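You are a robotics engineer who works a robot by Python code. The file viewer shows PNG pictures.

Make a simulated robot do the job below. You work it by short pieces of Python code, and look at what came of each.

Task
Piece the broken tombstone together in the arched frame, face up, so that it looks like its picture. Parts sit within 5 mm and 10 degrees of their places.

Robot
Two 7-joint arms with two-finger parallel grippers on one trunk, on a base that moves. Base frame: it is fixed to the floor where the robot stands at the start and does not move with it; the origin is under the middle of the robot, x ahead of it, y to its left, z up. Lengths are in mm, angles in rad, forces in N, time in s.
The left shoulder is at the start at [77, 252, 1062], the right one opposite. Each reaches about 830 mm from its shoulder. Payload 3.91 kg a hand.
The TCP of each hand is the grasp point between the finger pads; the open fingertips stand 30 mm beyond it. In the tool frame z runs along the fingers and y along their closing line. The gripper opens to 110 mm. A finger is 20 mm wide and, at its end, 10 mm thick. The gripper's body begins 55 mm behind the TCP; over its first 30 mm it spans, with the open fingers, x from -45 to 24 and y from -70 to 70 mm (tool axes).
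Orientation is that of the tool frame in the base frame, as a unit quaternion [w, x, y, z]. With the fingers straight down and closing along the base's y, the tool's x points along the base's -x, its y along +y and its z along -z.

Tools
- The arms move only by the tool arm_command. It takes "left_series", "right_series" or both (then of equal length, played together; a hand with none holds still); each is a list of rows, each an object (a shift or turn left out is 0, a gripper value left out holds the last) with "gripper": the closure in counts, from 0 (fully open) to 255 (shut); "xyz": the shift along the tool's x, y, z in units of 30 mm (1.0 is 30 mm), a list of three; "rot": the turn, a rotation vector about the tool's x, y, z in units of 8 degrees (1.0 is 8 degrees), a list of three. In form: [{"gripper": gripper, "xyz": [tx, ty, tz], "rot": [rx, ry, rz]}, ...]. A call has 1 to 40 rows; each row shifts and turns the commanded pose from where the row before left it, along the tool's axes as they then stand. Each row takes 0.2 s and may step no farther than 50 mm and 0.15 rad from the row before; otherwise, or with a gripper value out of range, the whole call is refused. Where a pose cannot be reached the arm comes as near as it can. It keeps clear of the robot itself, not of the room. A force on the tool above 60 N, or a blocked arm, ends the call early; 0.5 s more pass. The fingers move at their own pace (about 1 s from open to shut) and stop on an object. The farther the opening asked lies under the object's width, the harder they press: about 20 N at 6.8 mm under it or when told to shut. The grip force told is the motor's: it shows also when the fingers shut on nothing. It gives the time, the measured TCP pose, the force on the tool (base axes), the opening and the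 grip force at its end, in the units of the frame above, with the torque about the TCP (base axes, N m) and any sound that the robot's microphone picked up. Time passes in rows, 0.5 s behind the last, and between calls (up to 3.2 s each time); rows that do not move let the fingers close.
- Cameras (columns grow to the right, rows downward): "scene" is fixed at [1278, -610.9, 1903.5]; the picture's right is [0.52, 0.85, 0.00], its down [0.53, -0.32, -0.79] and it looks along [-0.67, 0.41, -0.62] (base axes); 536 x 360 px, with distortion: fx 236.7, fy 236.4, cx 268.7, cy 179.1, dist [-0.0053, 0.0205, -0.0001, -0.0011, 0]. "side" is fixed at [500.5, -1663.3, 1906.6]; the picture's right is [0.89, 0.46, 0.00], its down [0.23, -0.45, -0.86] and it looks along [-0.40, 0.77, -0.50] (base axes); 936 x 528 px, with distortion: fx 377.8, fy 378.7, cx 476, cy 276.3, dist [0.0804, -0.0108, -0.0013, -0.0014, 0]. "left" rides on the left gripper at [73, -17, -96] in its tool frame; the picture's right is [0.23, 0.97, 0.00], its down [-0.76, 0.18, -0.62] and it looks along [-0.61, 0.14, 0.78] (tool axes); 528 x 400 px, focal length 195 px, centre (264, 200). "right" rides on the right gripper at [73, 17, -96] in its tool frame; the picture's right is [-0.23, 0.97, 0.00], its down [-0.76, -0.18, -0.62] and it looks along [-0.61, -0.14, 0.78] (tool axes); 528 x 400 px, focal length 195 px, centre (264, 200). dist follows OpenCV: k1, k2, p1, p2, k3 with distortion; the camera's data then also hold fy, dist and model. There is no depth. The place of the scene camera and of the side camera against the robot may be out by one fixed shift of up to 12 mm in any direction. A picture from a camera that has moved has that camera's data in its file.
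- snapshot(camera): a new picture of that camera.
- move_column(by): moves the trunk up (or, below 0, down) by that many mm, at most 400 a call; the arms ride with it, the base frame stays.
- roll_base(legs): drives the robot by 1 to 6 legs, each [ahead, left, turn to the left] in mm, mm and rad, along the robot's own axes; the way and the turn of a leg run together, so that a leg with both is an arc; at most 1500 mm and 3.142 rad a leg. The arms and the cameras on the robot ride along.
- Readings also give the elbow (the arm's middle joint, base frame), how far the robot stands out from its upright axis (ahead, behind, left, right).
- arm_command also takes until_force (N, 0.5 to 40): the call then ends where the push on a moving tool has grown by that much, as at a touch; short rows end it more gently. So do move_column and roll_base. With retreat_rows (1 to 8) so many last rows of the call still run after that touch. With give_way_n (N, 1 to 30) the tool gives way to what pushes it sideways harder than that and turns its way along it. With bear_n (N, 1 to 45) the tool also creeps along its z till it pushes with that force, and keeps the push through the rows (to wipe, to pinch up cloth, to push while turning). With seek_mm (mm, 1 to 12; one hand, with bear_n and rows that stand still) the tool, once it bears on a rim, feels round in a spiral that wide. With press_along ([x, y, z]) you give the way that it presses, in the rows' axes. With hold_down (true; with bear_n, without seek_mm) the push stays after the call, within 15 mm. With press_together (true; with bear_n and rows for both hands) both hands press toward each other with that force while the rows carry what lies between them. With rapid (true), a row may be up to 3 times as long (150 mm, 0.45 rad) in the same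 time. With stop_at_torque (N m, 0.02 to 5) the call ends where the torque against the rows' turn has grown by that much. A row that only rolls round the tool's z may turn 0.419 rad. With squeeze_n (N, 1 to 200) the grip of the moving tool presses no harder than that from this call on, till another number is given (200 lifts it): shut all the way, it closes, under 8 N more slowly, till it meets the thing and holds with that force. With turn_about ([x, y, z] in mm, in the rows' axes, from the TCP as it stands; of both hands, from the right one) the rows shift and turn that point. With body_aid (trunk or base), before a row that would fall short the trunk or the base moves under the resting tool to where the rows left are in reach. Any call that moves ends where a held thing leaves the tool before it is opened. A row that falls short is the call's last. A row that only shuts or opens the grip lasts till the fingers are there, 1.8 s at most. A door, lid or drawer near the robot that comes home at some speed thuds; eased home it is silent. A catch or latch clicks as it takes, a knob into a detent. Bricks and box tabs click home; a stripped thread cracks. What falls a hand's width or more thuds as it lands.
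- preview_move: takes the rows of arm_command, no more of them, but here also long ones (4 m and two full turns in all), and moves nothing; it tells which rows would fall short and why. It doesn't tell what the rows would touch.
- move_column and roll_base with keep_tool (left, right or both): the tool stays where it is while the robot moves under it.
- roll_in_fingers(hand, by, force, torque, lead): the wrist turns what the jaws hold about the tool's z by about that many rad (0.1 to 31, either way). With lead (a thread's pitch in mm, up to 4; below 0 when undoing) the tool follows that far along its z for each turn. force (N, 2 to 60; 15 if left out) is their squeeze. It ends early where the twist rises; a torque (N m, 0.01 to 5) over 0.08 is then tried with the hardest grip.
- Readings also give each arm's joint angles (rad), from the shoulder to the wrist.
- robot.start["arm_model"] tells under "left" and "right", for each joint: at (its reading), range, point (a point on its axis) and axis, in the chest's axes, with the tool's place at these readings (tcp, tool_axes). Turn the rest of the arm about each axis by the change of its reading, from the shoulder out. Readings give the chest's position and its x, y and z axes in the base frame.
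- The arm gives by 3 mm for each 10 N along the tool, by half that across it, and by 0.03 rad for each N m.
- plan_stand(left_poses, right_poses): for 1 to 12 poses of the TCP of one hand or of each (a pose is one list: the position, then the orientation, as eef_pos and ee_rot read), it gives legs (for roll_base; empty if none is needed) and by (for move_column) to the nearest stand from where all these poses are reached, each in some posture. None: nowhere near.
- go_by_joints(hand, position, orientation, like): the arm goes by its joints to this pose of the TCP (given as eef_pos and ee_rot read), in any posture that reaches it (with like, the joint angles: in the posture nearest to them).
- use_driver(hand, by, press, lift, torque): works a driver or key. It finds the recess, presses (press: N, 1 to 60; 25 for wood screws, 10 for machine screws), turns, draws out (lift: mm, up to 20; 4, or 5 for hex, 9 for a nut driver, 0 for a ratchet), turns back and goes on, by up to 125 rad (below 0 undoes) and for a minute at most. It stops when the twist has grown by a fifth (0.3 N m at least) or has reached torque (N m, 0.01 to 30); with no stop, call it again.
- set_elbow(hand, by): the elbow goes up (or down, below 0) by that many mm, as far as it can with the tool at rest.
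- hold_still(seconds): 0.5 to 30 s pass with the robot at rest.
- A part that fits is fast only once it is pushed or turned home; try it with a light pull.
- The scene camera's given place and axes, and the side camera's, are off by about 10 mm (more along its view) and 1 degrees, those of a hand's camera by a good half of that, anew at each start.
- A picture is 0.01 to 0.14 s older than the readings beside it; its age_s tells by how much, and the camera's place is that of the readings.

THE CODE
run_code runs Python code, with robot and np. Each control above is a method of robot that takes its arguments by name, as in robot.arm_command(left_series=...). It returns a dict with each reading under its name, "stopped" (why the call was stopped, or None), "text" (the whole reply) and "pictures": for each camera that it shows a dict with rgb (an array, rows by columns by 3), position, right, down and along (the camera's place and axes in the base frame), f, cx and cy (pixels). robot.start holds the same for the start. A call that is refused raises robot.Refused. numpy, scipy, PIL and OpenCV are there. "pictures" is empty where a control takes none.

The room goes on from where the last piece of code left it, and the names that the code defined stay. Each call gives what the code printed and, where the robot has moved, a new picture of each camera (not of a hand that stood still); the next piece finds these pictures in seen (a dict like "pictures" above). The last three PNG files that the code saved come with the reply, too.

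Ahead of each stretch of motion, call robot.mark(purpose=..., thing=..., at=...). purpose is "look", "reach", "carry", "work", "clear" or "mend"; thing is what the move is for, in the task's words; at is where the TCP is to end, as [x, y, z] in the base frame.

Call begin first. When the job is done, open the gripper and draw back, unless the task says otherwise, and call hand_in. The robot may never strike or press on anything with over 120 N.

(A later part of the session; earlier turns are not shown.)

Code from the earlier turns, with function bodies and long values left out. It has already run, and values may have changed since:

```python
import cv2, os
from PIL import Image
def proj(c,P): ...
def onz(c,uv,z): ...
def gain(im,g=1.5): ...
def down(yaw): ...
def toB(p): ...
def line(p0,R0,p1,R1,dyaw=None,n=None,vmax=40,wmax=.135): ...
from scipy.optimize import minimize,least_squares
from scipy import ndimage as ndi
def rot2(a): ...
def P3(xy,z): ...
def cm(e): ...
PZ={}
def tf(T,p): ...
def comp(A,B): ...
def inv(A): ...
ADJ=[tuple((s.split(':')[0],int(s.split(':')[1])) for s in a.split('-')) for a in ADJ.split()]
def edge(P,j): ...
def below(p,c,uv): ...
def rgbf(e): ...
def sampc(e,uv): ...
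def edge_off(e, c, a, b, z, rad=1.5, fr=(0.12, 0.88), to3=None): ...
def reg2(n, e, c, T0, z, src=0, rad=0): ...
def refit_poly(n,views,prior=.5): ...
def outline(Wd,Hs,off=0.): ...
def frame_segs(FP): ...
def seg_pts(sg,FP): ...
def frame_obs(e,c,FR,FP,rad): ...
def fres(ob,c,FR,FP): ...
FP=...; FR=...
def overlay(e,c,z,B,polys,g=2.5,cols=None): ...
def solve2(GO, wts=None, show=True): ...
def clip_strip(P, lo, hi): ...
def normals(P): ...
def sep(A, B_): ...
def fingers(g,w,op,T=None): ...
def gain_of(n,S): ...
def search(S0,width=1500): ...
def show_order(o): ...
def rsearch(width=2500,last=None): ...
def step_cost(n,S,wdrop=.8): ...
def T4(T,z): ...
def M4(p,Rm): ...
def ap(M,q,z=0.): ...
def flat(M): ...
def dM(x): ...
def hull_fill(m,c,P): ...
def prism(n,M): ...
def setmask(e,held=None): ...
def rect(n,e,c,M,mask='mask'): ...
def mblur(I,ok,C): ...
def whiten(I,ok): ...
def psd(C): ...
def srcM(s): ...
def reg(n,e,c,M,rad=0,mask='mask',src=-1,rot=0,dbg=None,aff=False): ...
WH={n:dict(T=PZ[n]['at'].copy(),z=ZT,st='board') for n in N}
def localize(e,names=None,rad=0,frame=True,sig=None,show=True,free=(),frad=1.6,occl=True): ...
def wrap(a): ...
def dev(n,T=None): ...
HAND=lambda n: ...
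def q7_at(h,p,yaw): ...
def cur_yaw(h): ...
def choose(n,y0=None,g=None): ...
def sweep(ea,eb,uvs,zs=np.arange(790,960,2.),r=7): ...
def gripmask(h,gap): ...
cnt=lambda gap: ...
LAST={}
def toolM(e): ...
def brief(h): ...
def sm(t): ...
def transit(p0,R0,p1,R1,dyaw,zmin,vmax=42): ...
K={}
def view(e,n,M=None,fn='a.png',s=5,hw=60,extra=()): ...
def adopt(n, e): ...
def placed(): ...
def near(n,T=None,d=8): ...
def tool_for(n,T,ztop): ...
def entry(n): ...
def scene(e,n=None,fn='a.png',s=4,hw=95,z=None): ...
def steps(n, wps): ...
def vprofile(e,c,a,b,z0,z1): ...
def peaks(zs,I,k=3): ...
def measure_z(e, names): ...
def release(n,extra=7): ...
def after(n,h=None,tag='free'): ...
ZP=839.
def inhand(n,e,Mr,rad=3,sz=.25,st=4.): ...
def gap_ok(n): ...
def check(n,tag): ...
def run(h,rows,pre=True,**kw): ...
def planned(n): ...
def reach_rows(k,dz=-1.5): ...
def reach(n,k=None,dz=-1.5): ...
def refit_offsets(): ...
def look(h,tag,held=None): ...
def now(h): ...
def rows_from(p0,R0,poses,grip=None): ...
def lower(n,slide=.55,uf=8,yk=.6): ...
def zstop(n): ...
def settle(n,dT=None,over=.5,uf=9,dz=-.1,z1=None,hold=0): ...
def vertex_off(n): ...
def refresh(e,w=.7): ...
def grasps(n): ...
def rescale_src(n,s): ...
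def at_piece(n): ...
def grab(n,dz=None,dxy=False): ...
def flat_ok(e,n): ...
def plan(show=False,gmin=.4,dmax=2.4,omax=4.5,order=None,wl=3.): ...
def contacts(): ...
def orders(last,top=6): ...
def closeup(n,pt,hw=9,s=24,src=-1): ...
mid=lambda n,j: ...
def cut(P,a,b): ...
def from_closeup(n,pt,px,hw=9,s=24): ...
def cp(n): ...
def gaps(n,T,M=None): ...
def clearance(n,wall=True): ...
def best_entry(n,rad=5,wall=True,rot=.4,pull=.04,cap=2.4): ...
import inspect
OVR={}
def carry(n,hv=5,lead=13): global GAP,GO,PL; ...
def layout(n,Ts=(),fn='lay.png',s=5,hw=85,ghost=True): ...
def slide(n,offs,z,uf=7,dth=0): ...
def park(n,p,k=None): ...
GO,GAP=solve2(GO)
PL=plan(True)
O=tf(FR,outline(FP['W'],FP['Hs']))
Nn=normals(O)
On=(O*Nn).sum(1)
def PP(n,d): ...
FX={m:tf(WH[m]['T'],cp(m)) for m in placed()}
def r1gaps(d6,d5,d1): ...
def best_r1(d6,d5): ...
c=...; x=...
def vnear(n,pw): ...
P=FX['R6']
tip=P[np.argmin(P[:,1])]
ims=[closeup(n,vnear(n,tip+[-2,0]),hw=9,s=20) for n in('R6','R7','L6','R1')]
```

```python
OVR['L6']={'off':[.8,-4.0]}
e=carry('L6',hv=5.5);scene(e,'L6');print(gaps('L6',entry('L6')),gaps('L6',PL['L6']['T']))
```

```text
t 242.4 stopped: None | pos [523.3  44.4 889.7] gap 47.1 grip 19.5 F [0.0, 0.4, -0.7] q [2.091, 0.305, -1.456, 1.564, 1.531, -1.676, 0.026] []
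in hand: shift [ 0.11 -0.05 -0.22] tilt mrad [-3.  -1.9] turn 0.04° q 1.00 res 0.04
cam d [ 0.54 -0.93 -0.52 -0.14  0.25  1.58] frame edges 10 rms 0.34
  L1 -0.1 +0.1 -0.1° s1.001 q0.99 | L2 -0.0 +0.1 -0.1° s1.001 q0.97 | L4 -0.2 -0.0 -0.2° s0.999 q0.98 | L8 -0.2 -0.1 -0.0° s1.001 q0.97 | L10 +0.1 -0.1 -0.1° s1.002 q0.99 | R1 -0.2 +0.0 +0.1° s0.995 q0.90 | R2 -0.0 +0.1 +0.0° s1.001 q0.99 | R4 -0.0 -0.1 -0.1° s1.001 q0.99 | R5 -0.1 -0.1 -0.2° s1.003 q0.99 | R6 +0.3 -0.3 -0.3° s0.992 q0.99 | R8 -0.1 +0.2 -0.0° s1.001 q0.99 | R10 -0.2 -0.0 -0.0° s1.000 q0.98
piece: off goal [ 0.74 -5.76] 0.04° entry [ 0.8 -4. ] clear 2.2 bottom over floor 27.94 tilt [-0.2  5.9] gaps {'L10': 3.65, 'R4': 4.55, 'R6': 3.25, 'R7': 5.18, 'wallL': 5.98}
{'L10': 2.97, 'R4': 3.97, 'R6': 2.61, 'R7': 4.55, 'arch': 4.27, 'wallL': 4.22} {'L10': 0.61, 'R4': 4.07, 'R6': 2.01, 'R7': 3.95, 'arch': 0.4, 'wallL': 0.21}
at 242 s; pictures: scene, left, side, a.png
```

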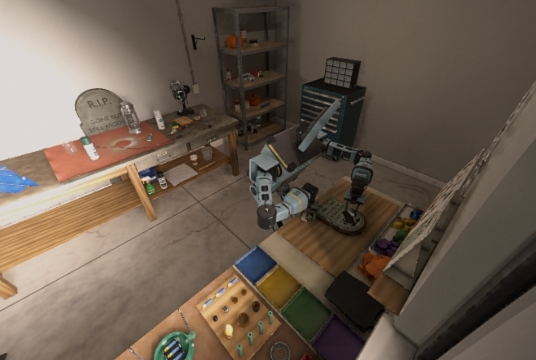

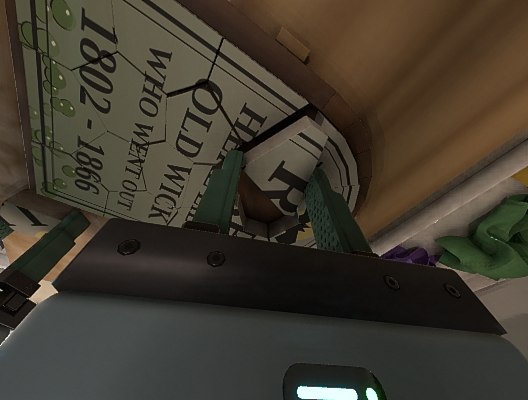

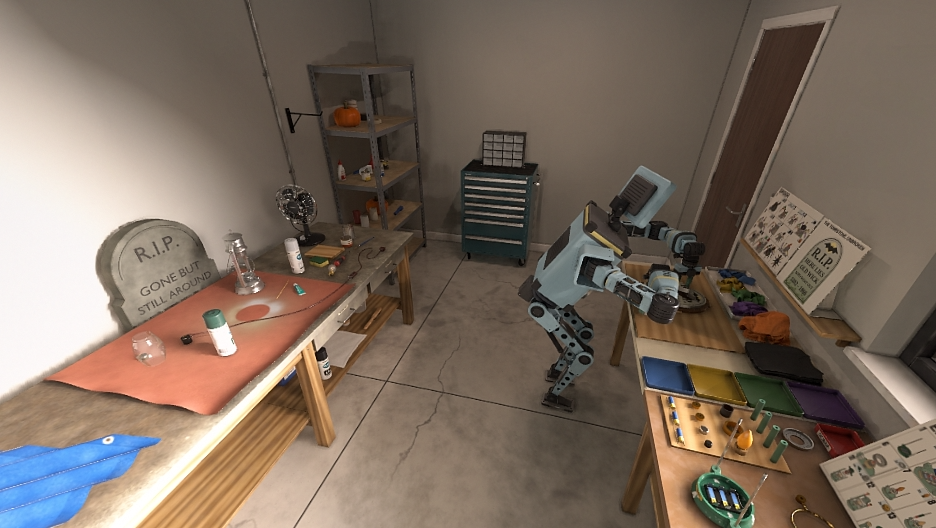

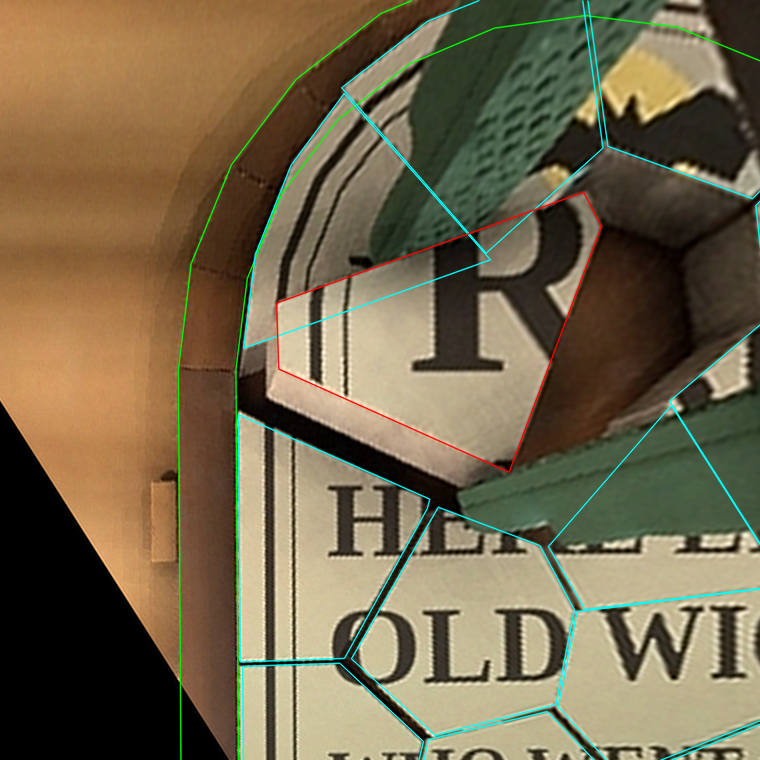

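```python
PL['L6']['off']=np.array([.75,-4.8])
e=lower('L6',slide=.85);scene(e,'L6',s=6,hw=65)
```

```text
t 244.0 stopped: None | pos [523.8  49.2 873.5] gap 47.1 grip 20.2 F [0.5, -0.6, -0.8] q [2.096, 0.321, -1.494, 1.581, 1.531, -1.648, 0.033] []
aimed at [ 0.11 -0.72] 10.2
in hand: shift [ 0.11 -0.05 -0.25] tilt mrad [-4.1 -1.2] turn 0.10° q 0.99 res 0.03
cam d [ 0.41  0.13  0.21 -0.29  0.04  1.  ] frame edges 7 rms 0.38
  L1 -0.0 +0.1 -0.1° s1.000 q0.99 | L2 +0.1 +0.1 -0.1° s1.002 q0.96 | L8 -0.1 -0.1 -0.0° s1.001 q0.97 | L10 +0.2 -0.2 -0.1° s1.004 q0.99 | R1 -0.3 +0.2 +0.3° s1.004 q0.84 | R2 +0.1 +0.0 -0.0° s1.001 q0.99 | R4 +0.1 -0.1 -0.1° s0.999 q0.99 | R5 -0.1 -0.1 -0.2° s1.002 q0.99 | R8 +0.0 +0.1 -0.0° s1.001 q0.99 | R10 -0.1 -0.1 -0.0° s1.000 q0.98
piece: off goal [-0.66  0.28] 0.12° entry [ 0.8 -4.8] clear 2.2 bottom over floor 10.99 tilt [ 0.8 -4.5] gaps {'L10': -0.07, 'R4': 3.95, 'R6': 2.48, 'R7': 4.4, 'arch': 0.19, 'wallL': -0.09}
at 244 s; pictures: scene, left, side, a.png
```

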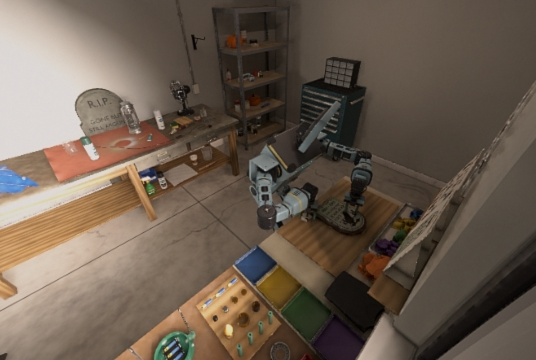

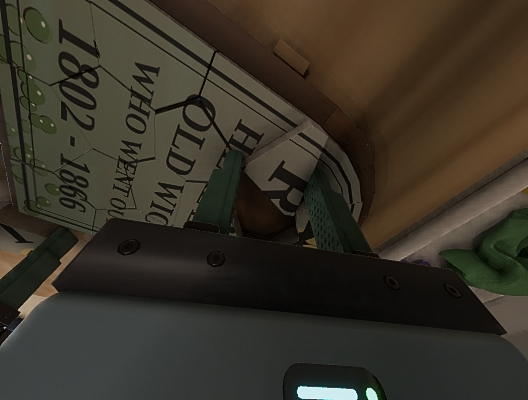

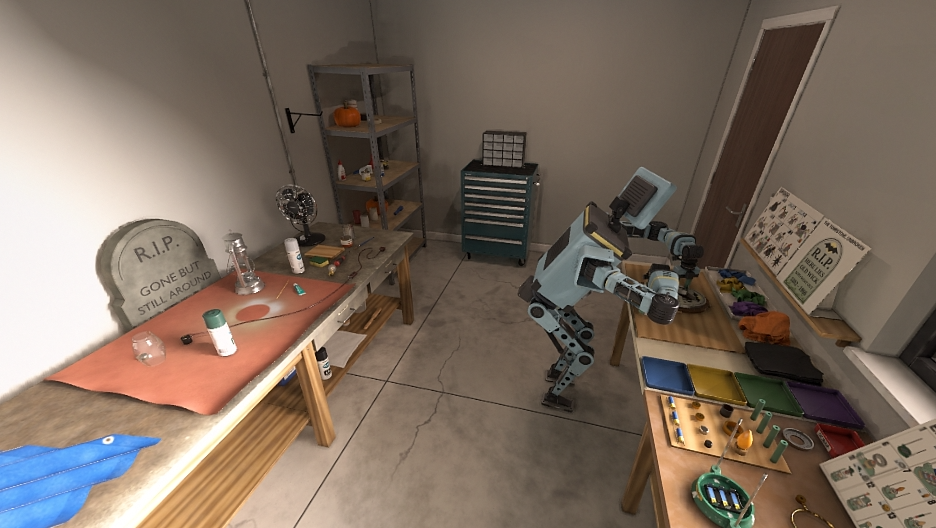

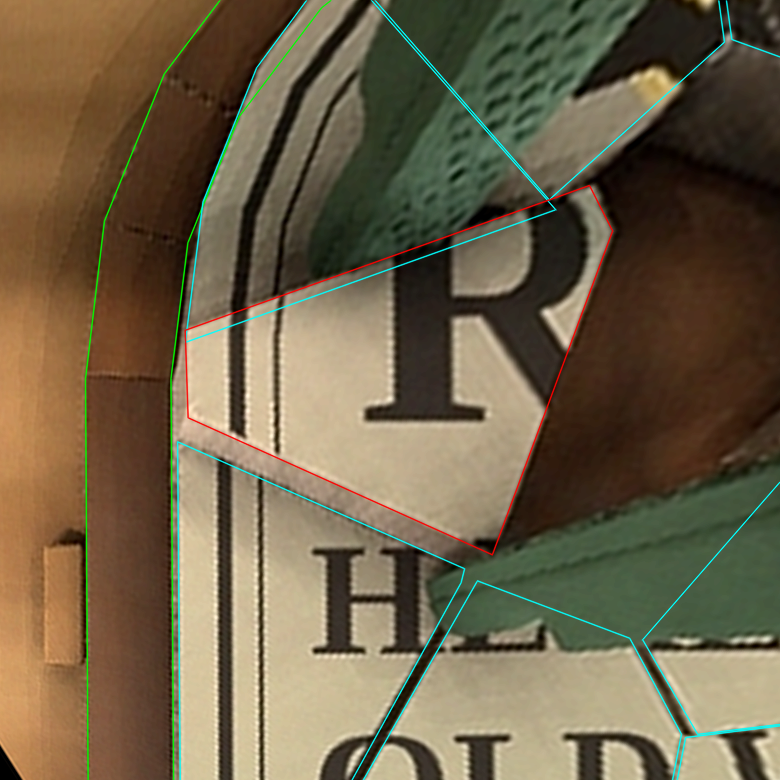

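```python
e=settle('L6',dT=[.3,-.2,0],over=0,z1=-1.6,uf=5);scene(e,'L6',s=6,hw=65)
```

```text
t 244.7 stopped: None | pos [523.1  48.6 872.3] gap 47.1 grip 20.0 F [0.3, 0.6, -0.2] q [2.094, 0.318, -1.496, 1.576, 1.529, -1.648, 0.03] []
asked [ 0.3 -0.2] 0.00° -1.6 torque [0.01, -0.02, -0.02]
in hand: shift [ 0.1  -0.04 -0.21] tilt mrad [-3.5 -1.3] turn 0.09° q 0.99 res 0.03
cam d [ 1.7  -1.89  0.29 -0.03 -0.29  0.89] frame edges 6 rms 0.38
  L1 -0.0 +0.1 -0.1° s1.000 q0.99 | L2 +0.1 +0.1 -0.1° s1.002 q0.96 | L8 -0.1 -0.0 +0.0° s1.001 q0.97 | L10 +0.2 -0.1 -0.1° s1.002 q0.99 | R1 -0.1 -0.0 +0.1° s0.997 q0.87 | R2 +0.1 +0.0 +0.0° s1.000 q0.99 | R4 +0.0 -0.1 -0.1° s0.999 q0.99 | R5 -0.1 -0.0 -0.1° s1.001 q0.99 | R8 -0.0 +0.1 -0.0° s1.001 q0.99 | R10 -0.1 -0.1 -0.1° s1.001 q0.98
piece: off goal [-0.02 -0.68] 0.09° entry [ 0.8 -4.8] clear 2.2 bottom over floor 9.67 tilt [ 2.  -6.3] gaps {'L10': 0.89, 'R4': 3.44, 'R6': 2.22, 'R7': 4.15, 'arch': 1.07, 'wallL': 0.88}
at 245 s; pictures: scene, side, a.png
```

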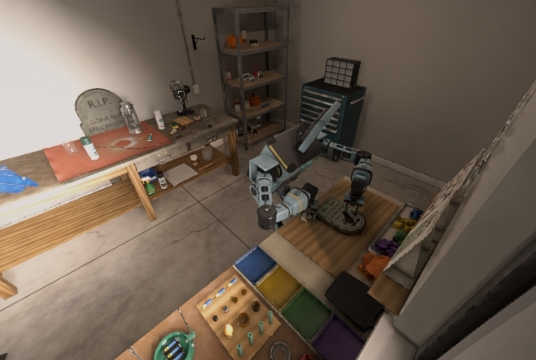

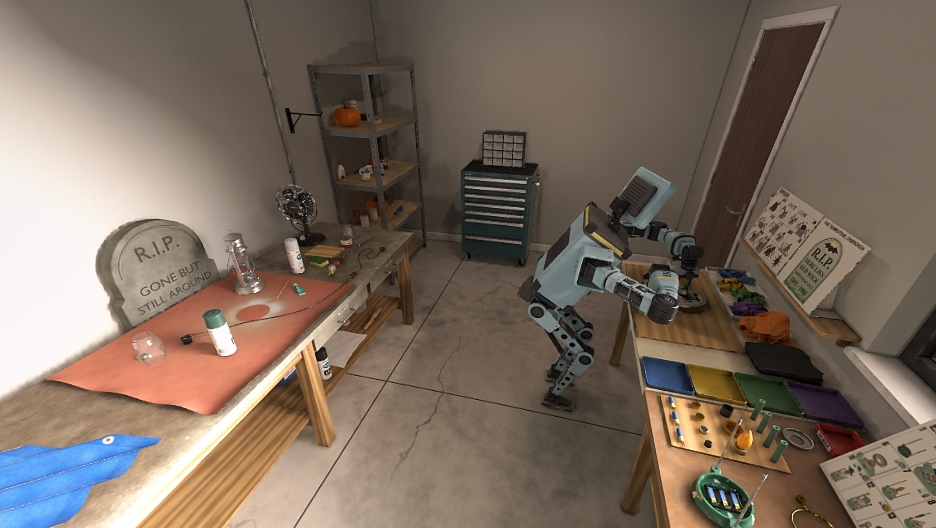

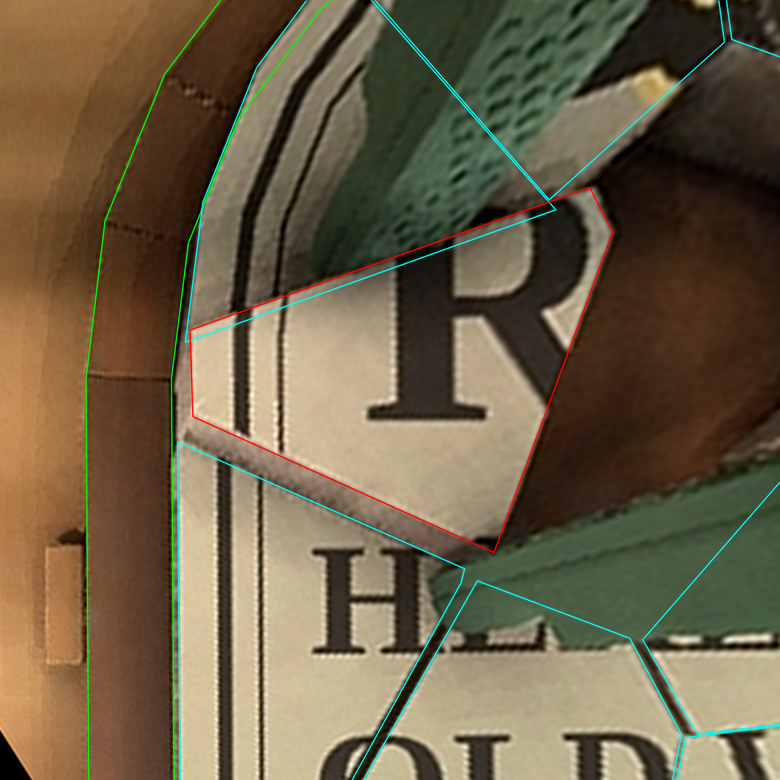

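```python
e=settle('L6',dT=[-.2,.9,0],over=.2,z1=0,uf=5);scene(e,'L6',s=6,hw=65)
```

```text
t 245.3 stopped: None | pos [524.   48.9 872.9] gap 47.1 grip 19.6 F [0.3, 0.7, 2.0] q [2.094, 0.319, -1.496, 1.581, 1.527, -1.646, 0.031] []
asked [-0.24  1.1 ] 0.00° 0 torque [0.0, 0.02, -0.01]
in hand: shift [ 0.1  -0.04 -0.22] tilt mrad [-3.8 -1.4] turn 0.07° q 0.99 res 0.03
cam d [ 1.22  0.16 -0.36  0.39 -0.59 -0.15] frame edges 6 rms 0.35
  L1 +0.0 +0.1 -0.0° s1.000 q0.99 | L2 +0.1 +0.1 -0.1° s1.000 q0.96 | L8 +0.0 -0.1 +0.0° s1.001 q0.97 | L10 +0.0 -0.1 +0.0° s1.002 q0.99 | R1 -0.0 -0.1 -0.0° s1.007 q0.84 | R2 +0.0 +0.0 +0.1° s1.000 q0.99 | R4 +0.0 -0.1 +0.0° s0.998 q0.99 | R5 -0.0 -0.0 -0.1° s1.002 q0.99 | R8 -0.1 +0.1 +0.0° s1.000 q0.99 | R10 -0.1 -0.1 +0.0° s1.000 q0.98
piece: off goal [-0.73  0.08] 0.17° entry [ 0.8 -4.8] clear 2.2 bottom over floor 9.29 tilt [ 0.2 -4.6] gaps {'L10': -0.03, 'R4': 3.72, 'R6': 2.59, 'R7': 4.51, 'arch': 0.4, 'wallL': 0.11}
at 245 s; pictures: scene, side, a.png
```

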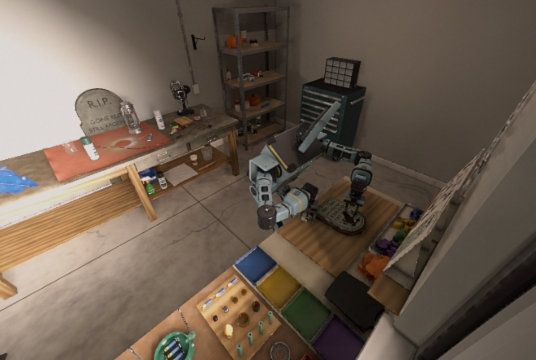

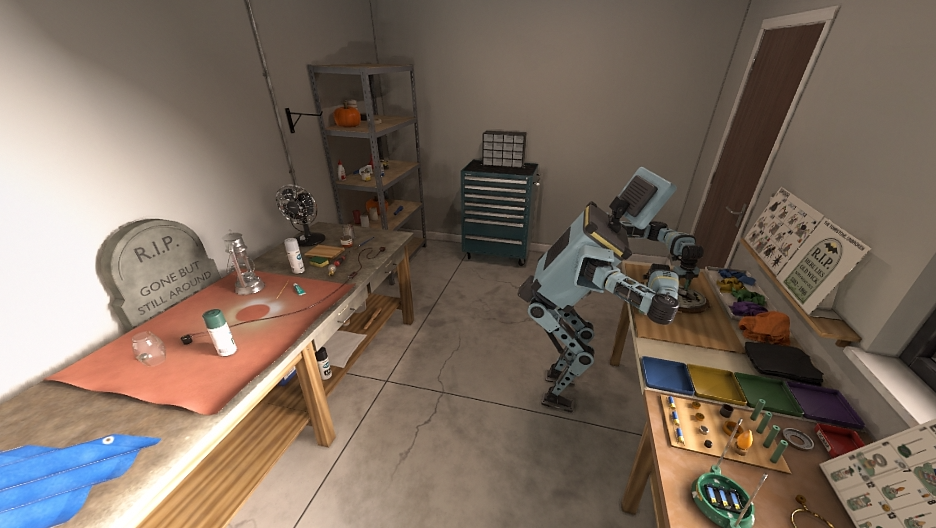

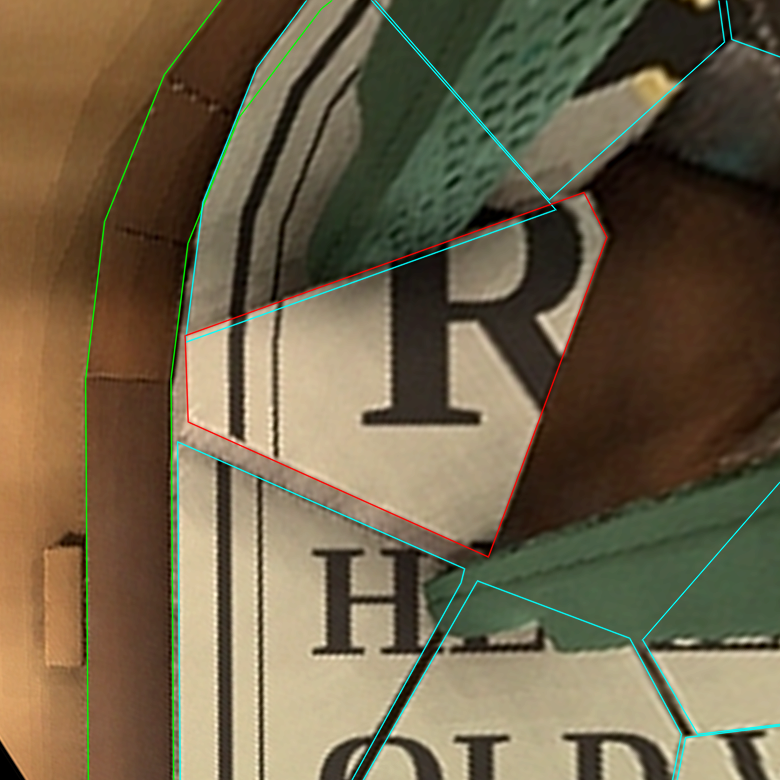

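```python
e=release('L6');print(flat_ok(e,'L6'));refresh(e);scene(e,'L6',s=5,hw=80);PL=plan(True)
```

```text
t 246.9 stopped: None | pos [521.1  48.1 900.4] gap 54.0 grip 0.0 F [0.9, 0.7, -0.3] q [2.131, 0.319, -1.461, 1.581, 1.562, -1.693, 0.035] []
cam d [ 1.22 -1.39 -0.22 -0.27 -0.   -0.99] frame edges 10 rms 0.41
  L1 +0.1 +0.2 -0.0° s0.999 q0.99 | L2 -0.8 -0.4 +0.1° s1.000 q0.97 | L4 -0.0 -0.0 +0.2° s0.997 q0.98 | L6 +0.4 +0.2 -0.1° s1.000 q1.00 | L8 +0.1 -0.0 +0.1° s1.001 q0.97 | L10 +0.2 +0.0 +0.0° s1.002 q0.99 | R1 +0.1 -0.2 -0.3° s0.993 q0.91 | R2 -1.1 +0.0 +0.2° s1.001 q0.99 | R4 -0.1 -0.0 -0.7° s1.000 q0.99 | R5 -0.4 -0.4 +0.1° s0.999 q0.99 | R6 -1.0 -0.6 -0.5° s0.998 q0.99 | R8 +0.1 +0.2 +0.0° s1.000 q0.99 | R10 -0.1 +0.1 +0.1° s1.001 q0.98
L6 from its place [-1.76  0.49] 0.18° gaps {'L10': 0.11, 'R4': 4.29, 'R6': 0.79, 'R7': 4.13, 'arch': 0.12, 'wallL': -0.12} height {'L6': (839.6, array([6., 9.])), 'L10': (839.2, array([-9., -4.])), 'R6': (838.6, array([-0.,  6.]))}
True
L5 shift [-0.3  0.5] -0.1° entry [ 1.  -2.3] clear 2.20
R1 shift [-0.2  0.2] 0.0° entry [0. 0.] clear 1.34
squeeze 0.0
at 247 s; pictures: scene, left, side, a.png
```

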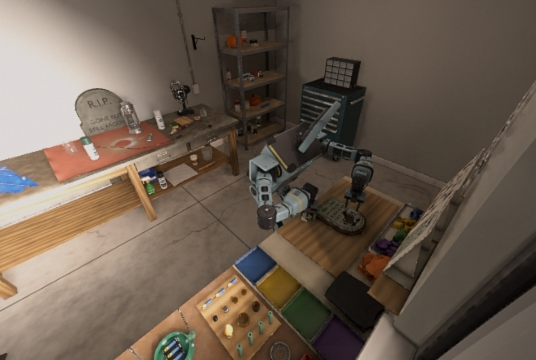

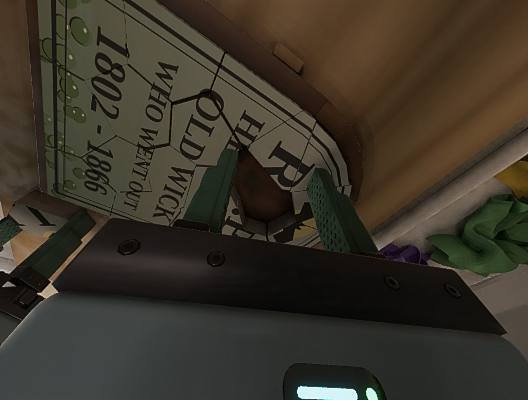

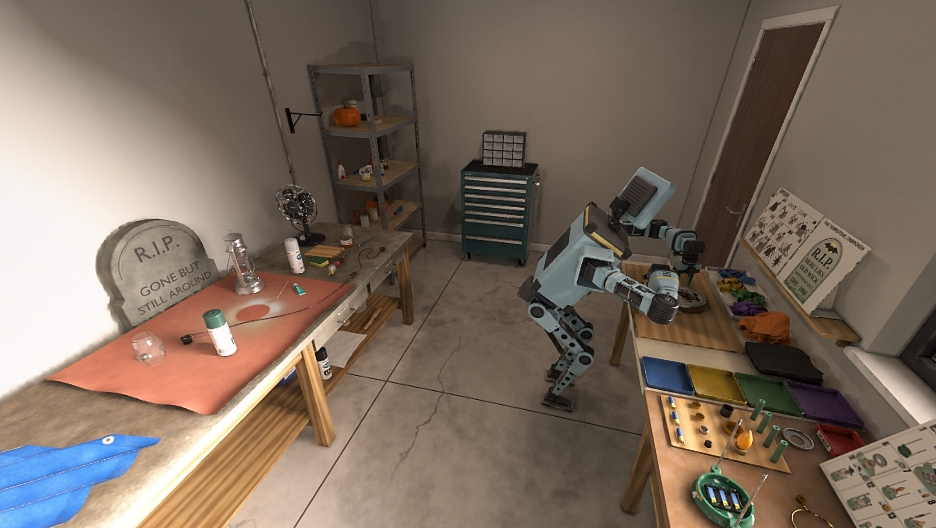

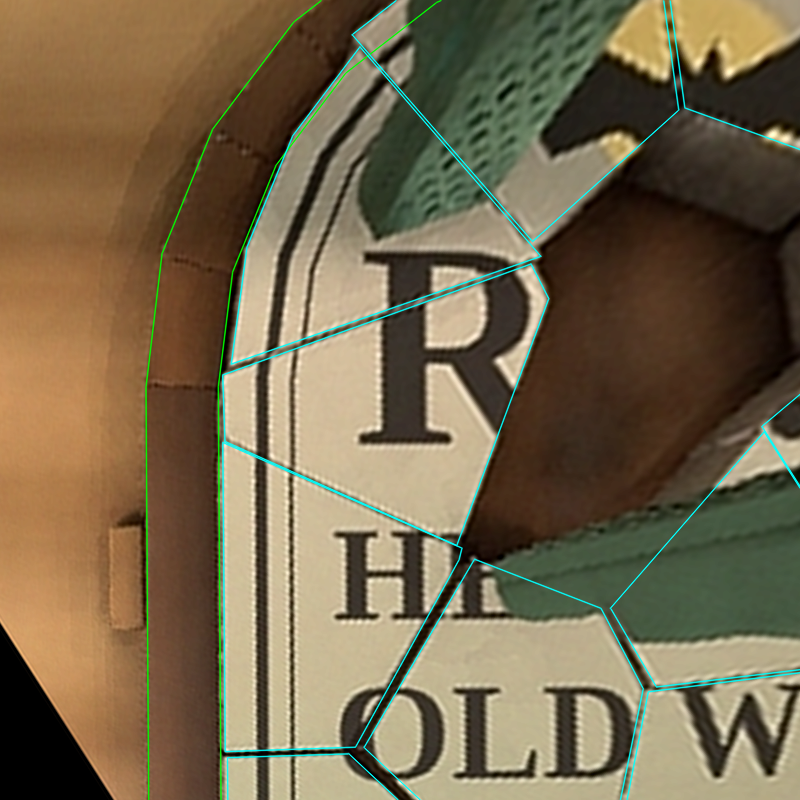

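```python
def pdist(P,Q):
    s=sep(P,Q)
    if s<=0: return s
    def d(A,B):
        a=B;b=np.roll(B,-1,0);ab=b-a;t=np.clip(((A[:,None]-a)*ab).sum(2)/(ab*ab).sum(1),0,1);return np.linalg.norm(A[:,None]-a-t[...,None]*ab,axis=2).min()
    return min(d(P,Q),d(Q,P))
FX={m:tf(WH[m]['T'],cp(m)) for m in placed()}
for m in placed(): print(m,(dev(m)*[1,1,57.3]).round(2),end='; ')
print()
def best(n,nb,extra={}):
    G=lambda x:{**{m:pdist(PP(n,x),FX[m]) for m in nb},**{m:pdist(PP(n,x),Q) for m,Q in extra.items()}}
    o=min((minimize(lambda x:-min(G(x).values()),x0,method='Nelder-Mead',options=dict(initial_simplex=x0+np.r_[[[0,0,0]],np.eye(3)*.5],xatol=.01,fatol=.003)) for x0 in np.array([[0,0,0],[-1,0,0],[0,-1,.5],[-1,0,-.5]],float)),key=lambda o:o.fun)
    return o.x.round(2),round(-o.fun,2),{a:round(float(b),2) for a,b in G(o.x).items()}
print('R1 no L5',best('R1',['R3','R9','R7','R6','L7','L9','L6']))
print('R1 no R6',best('R1',['R3','R9','R7','L7','L9','L6']))
print('L5 last',best('L5',['L6','L10','R4','L9','L7'],{'R1':PP('R1',[.6,0,0])}))
Image.fromarray(scene(e,'R1',fn=None,s=9,hw=45)).save('a.png');layout('R1',[],hw=50,s=9)
```

```text
L1 [-0.43  0.12  0.62]; L2 [-0.65 -0.22  0.26]; L3 [-0.15 -0.79  0.1 ]; L4 [-0.86 -0.35  0.54]; L6 [-1.76  0.49  0.18]; L7 [-0.67 -1.59  0.05]; L8 [-0.68 -0.84  0.38]; L9 [-0.77 -2.62  0.18]; L10 [-0.96  0.44  0.36]; R2 [-1.9   0.17  0.47]; R3 [-0.54 -0.4   0.44]; R4 [-0.49 -1.23 -0.59]; R5 [-0.55 -1.41  0.13]; R6 [-0.99 -1.22 -0.47]; R7 [ 0.22  0.34 -0.32]; R8 [-1.28  0.56 -0.16]; R9 [ 0.31 -0.03 -0.03]; R10 [-0.29  0.49  0.44]; 
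R1 no L5 (array([ 0.73, -0.36,  0.03]), np.float64(0.62), {'R3': 0.62, 'R9': 0.62, 'R7': 0.87, 'R6': 0.62, 'L7': 2.91, 'L9': 4.05, 'L6': 1.88})
R1 no R6 (array([ 0.06,  0.34, -0.41]), np.float64(1.15), {'R3': 1.15, 'R9': 1.22, 'R7': 1.15, 'L7': 2.72, 'L9': 4.21, 'L6': 1.15})
L5 last (array([ 0.1 , -0.59, -0.07]), np.float64(1.22), {'L6': 1.24, 'L10': 1.65, 'R4': 1.22, 'L9': 2.84, 'L7': 1.94, 'R1': 1.22})
at 247 s; pictures: a.png, lay.png
```

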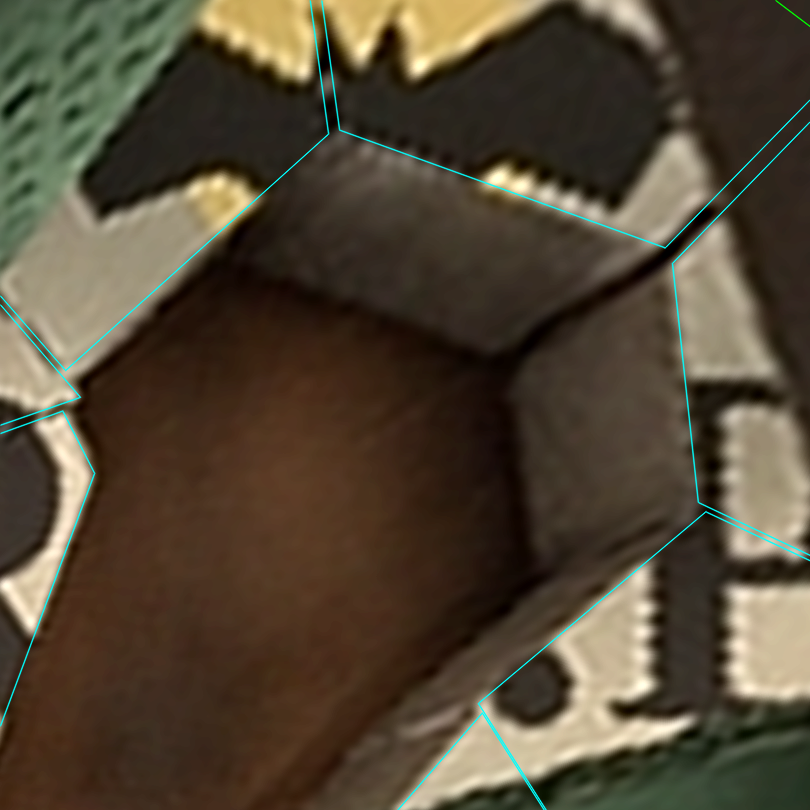

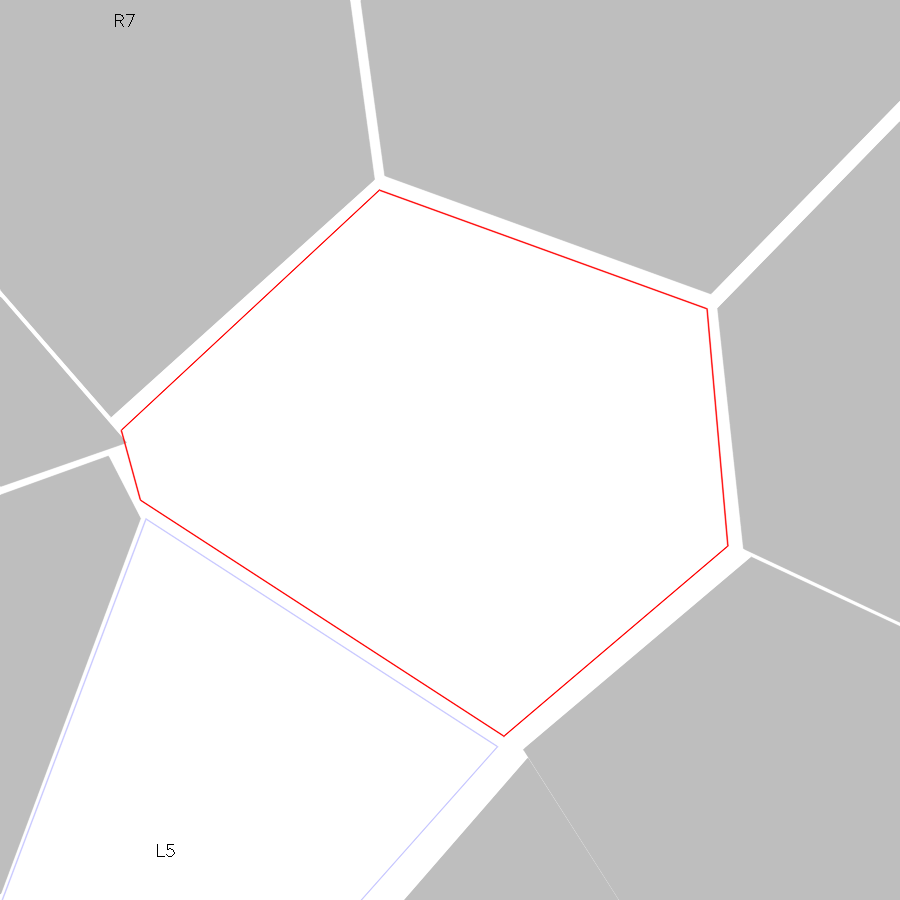

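```python
e=look('left','hole');loc=localize(e)
for n in('R7','R9','R3','L7','L9','R6'):
    o=reg(n,e,cm(e),T4(WH[n]['T'],ZP));print(n,None if o is None else {k:np.round(o[k],2) for k in('ncc','res','fr','sd')})
Image.fromarray(cv2.resize(gain(e['c']['rgb'][140:260,200:380],1.8),None,fx=6,fy=6,interpolation=cv2.INTER_CUBIC)).save('a.png')
m=e['mask'];print(m.dtype,m.shape);Image.fromarray(cv2.resize((m[140:260,200:380]>0).astype(np.uint8)*255,None,fx=6,fy=6,interpolation=cv2.INTER_NEAREST)).save('b.png')
```

```text
cam d [ 1.15 -1.38 -0.13 -0.08 -0.08 -0.91] frame edges 10 rms 0.38
  L1 -0.1 -0.0 -0.0° s0.999 q0.99 | L2 -0.1 -0.0 -0.0° s1.001 q0.96 | L4 -0.1 -0.1 +0.0° s0.997 q0.98 | L6 -0.0 -0.0 +0.0° s1.000 q1.00 | L8 -0.1 -0.1 +0.0° s1.001 q0.97 | L10 -0.0 +0.0 -0.0° s1.002 q0.99 | R1 +0.0 -0.2 -0.3° s0.994 q0.90 | R2 -0.1 -0.0 +0.0° s1.001 q0.99 | R4 -0.1 -0.0 -0.1° s1.000 q0.99 | R5 -0.1 -0.0 -0.0° s1.000 q0.99 | R6 -0.0 +0.0 +0.1° s0.999 q0.99 | R8 -0.1 +0.0 +0.0° s1.001 q0.99 | R10 -0.1 +0.0 +0.0° s1.001 q0.98
R7 None
R9 None
R3 None
L7 None
L9 None
R6 {'ncc': np.float64(0.99), 'res': np.float64(1.04), 'fr': np.float64(0.63), 'sd': np.float64(0.05)}
uint8 (400, 528)
at 247 s; pictures: a.png, b.png
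```

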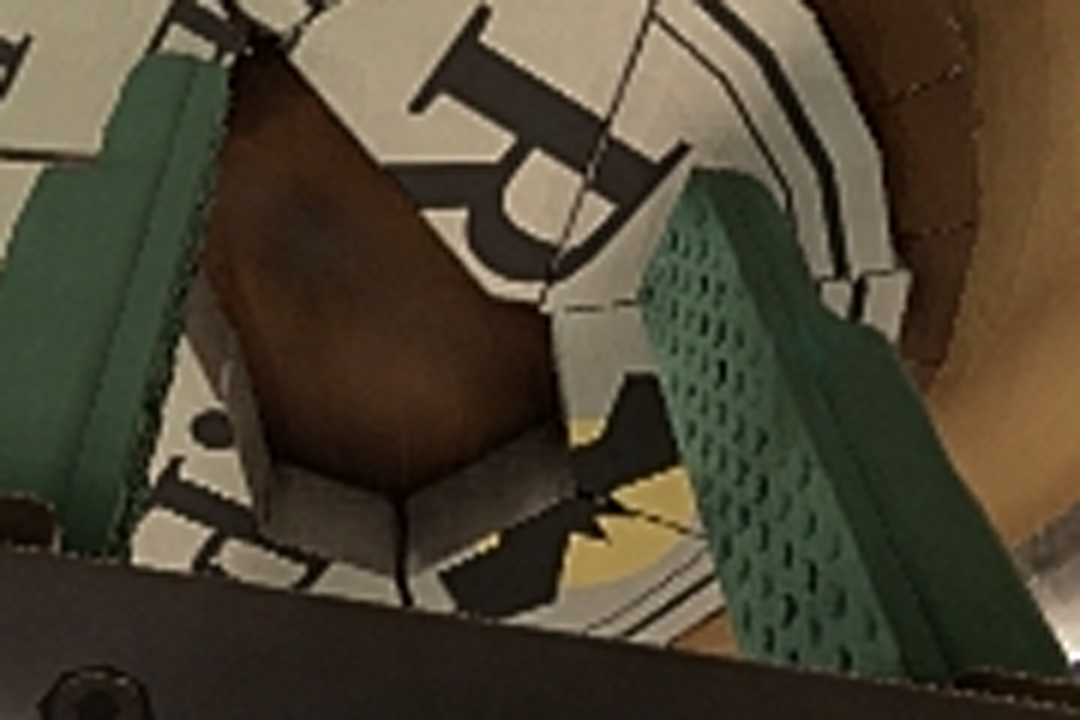

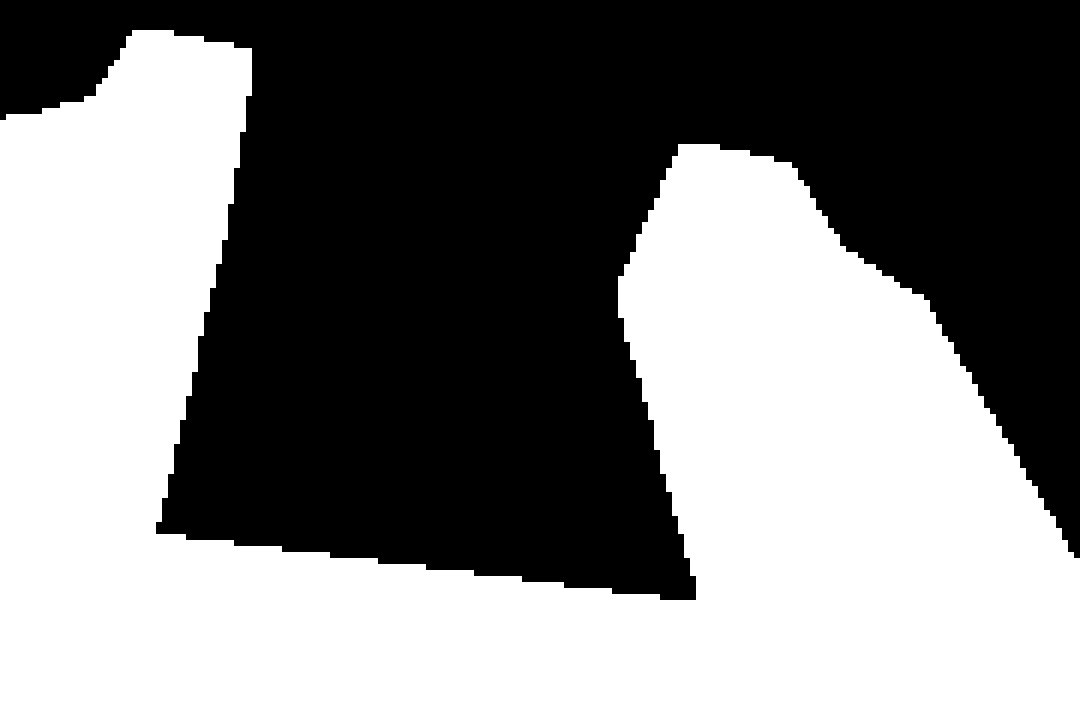

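```python
src=inspect.getsource(reg).replace('def reg(','def reg2(').replace('k.sum()<.4*full or np.linalg.eigvalsh(C1).max()>9','k.sum()<.12*full or np.linalg.eigvalsh(C1).max()>16')
exec(src)
def meas(e,names):
    c=cm(e);out={}
    for n in names:
        o=reg2(n,e,c,T4(WH[n]['T'],ZP))
        if not o: print(n,None);continue
        p=onz(c,o['uv'],ZP)[:,:2];Kk=o['K'];a=Kk-Kk.mean(0);b=p-p.mean(0);th=np.arctan2((a[:,0]*b[:,1]-a[:,1]*b[:,0]).sum(),(a*b).sum())
        T=np.r_[p.mean(0)-rot2(th)@Kk.mean(0),WH[n]['T'][2]+wrap(th-WH[n]['T'][2])];out[n]=T
        print(n,((T-WH[n]['T'])*[1,1,57.3]).round(2),'at texture centre',(p.mean(0)-tf(WH[n]['T'],Kk).mean(0)).round(2),{k:round(float(o[k]),2) for k in('ncc','res','fr','sd')})
    return out
mm=meas(e,['R7','R9','R3','L7','L9','R6','L6'])
def edge_off(e,n,j,z=ZP,ts=(.15,.3,.5,.7,.85),rng=3.):
    c=cm(e);a,b=edge(tf(WH[n]['T'],PZ[n]['poly']),j);d=(b-a)/np.linalg.norm(b-a);nr=np.array([d[1],-d[0]]);s=np.arange(-rng,rng+.01,.1);out=[]
    g=e['c']['rgb'].astype(np.float32).mean(2)
    for t in ts:
        pr=0
        for w in(-1.5,0,1.5):
            q=a+(b-a)*t+w*d+s[:,None]*nr;uv=proj(c,P3(q,z));pr=pr+ndi.map_coordinates(g,[uv[:,1],uv[:,0]],order=3)
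        gr=np.abs(np.gradient(ndi.gaussian_filter1d(pr/3,3)));i=np.argmax(gr);out.append((round(float(s[i]),1),int(gr[i]*10)))
    return out
ctr=PL['R1']['T'][:2]
for n in('R7','R9','R3','L7','L6'):
    P=tf(WH[n]['T'],PZ[n]['poly']);js=[j for (a,i),(b,jj) in ADJ for (m,j),(o_,_) in(((a,i),(b,jj)),((b,jj),(a,i))) if m==n and o_=='R1']
    for j in js: print(n,j,np.round(edge(P,j),0).tolist(),edge_off(e,n,j))
```

```text
R7 [-0.02 -0.46 -0.87] at texture centre [-0.22 -0.27] {'ncc': 0.98, 'res': 1.36, 'fr': 0.21, 'sd': 0.23}
R9 [-0.42  0.15 -1.1 ] at texture centre [-0.14  0.27] {'ncc': 0.96, 'res': 1.81, 'fr': 0.31, 'sd': 0.11}
R3 None
L7 [ 0.24 -0.16  0.86] at texture centre [0.07 0.05] {'ncc': 0.99, 'res': 1.52, 'fr': 0.2, 'sd': 0.14}
L9 None
R6 [-0.04  0.02  0.06] at texture centre [-0.05  0.02] {'ncc': 0.99, 'res': 1.04, 'fr': 0.63, 'sd': 0.05}
L6 [-0.03 -0.    0.  ] at texture centre [-0.03 -0.  ] {'ncc': 1.0, 'res': 0.91, 'fr': 1.0, 'sd': 0.02}
R7 0 [[563.0, 29.0], [589.0, -1.0]] [(1.8, 41), (1.3, 36), (0.5, 29), (0.4, 48), (0.8, 3)]
R9 0 [[590.0, -2.0], [576.0, -38.0]] [(0.0, 23), (0.0, 18), (-2.0, 51), (-2.0, 41), (0.3, 19)]
R3 6 [[575.0, -39.0], [548.0, -42.0]] [(0.3, 22), (0.2, 22), (-0.6, 2), (-0.1, 14), (-2.6, 21)]
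L7 4 [[547.0, -43.0], [526.0, -17.0]] [(0.2, 12), (0.3, 37), (0.2, 41), (0.8, 14), (0.3, 15)]
L6 3 [[551.0, 25.0], [558.0, 29.0]] [(-0.2, 44), (0.2, 47), (0.3, 56), (0.3, 60), (0.2, 38)]
at 247 s; pictures: none, as the robot has not moved
```

```python
print('camera',cm(e)['position'].round(1))
P=tf(WH['R6']['T'],PZ['R6']['poly']);c6=WH['R6']['T'][:2]+[-1,-1];print(c6,P.round(0).tolist())
p0,R0=now('left');y1=-1.40;p1=np.r_[c6,875.2];R1=down(y1)
Q=(np.array([[10,11,0],[-10,11,0],[-10,-11,0],[10,-11,0]])@R1.T)[:,:2]+c6
print('fingertip corners inside R6 by',[round(float(((P*normals(P)).sum(1)-normals(P)@q).min()),1) for q in Q])
```

```text
camera [480.3 104.  992.9]
[566.65103286  61.18310045] [[560.0, 27.0], [602.0, 63.0], [584.0, 76.0], [562.0, 86.0], [538.0, 89.0]]
fingertip corners inside R6 by [6.4, 7.3, 5.2, 8.5]
at 247 s; pictures: none, as the robot has not moved
```

```python
ps=line(p0,R0,p1+[0,0,7],R1,n=4)+[(p1+[0,0,2],R1),(p1,R1)]
robot.mark(purpose='mend',thing='tombstone piece',at=toB(np.r_[c6+[3,3],871.5]).tolist())
run('left',rows_from(p0,R0,ps,[cnt(3)]+[None]*(len(ps)-1)))
e=look('left','overR6');loc=localize(e);print(toolM(e)[:3,3].round(2),(toolM(e)[:2,2]*1000).round(1));mm=meas(e,['R7','R9','R6','L6'])
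scene(e,'R1',s=5,hw=85);
```

```text
t 248.5 stopped: None | pos [568.1  59.2 874.6] gap 4.0 grip 0.0 F [-0.6, 0.4, -0.1] q [2.093, 0.291, -1.491, 1.4, 1.52, -1.63, -0.302] []
Traceback (most recent call last):
  File "code149", line 4, in <module>
    e=look('left','overR6');loc=localize(e);print(toolM(e)[:3,3].round(2),(toolM(e)[:2,2]*1000).round(1));mm=meas(e,['R7','R9','R6','L6'])
                                ~~~~~~~~^^^
  File "code36", line 93, in localize
    e['mask']=m;fo=frame_obs(e,c,FR,FP,frad);e['mask']=m0
                   ~~~~~~~~~^^^^^^^^^^^^^^^^
  File "code31", line 22, in frame_obs
    o=edge_off(e,c,a,b,FP['z'],rad)
  File "code147", line 14, in edge_off
    c=cm(e);a,b=edge(tf(WH[n]['T'],PZ[n]['poly']),j);d=(b-a)/np.linalg.norm(b-a);nr=np.array([d[1],-d[0]]);s=np.arange(-rng,rng+.01,.1);out=[]
                        ~~^^^
TypeError: unhashable type: 'dict'
at 249 s; pictures: scene, left, side
```

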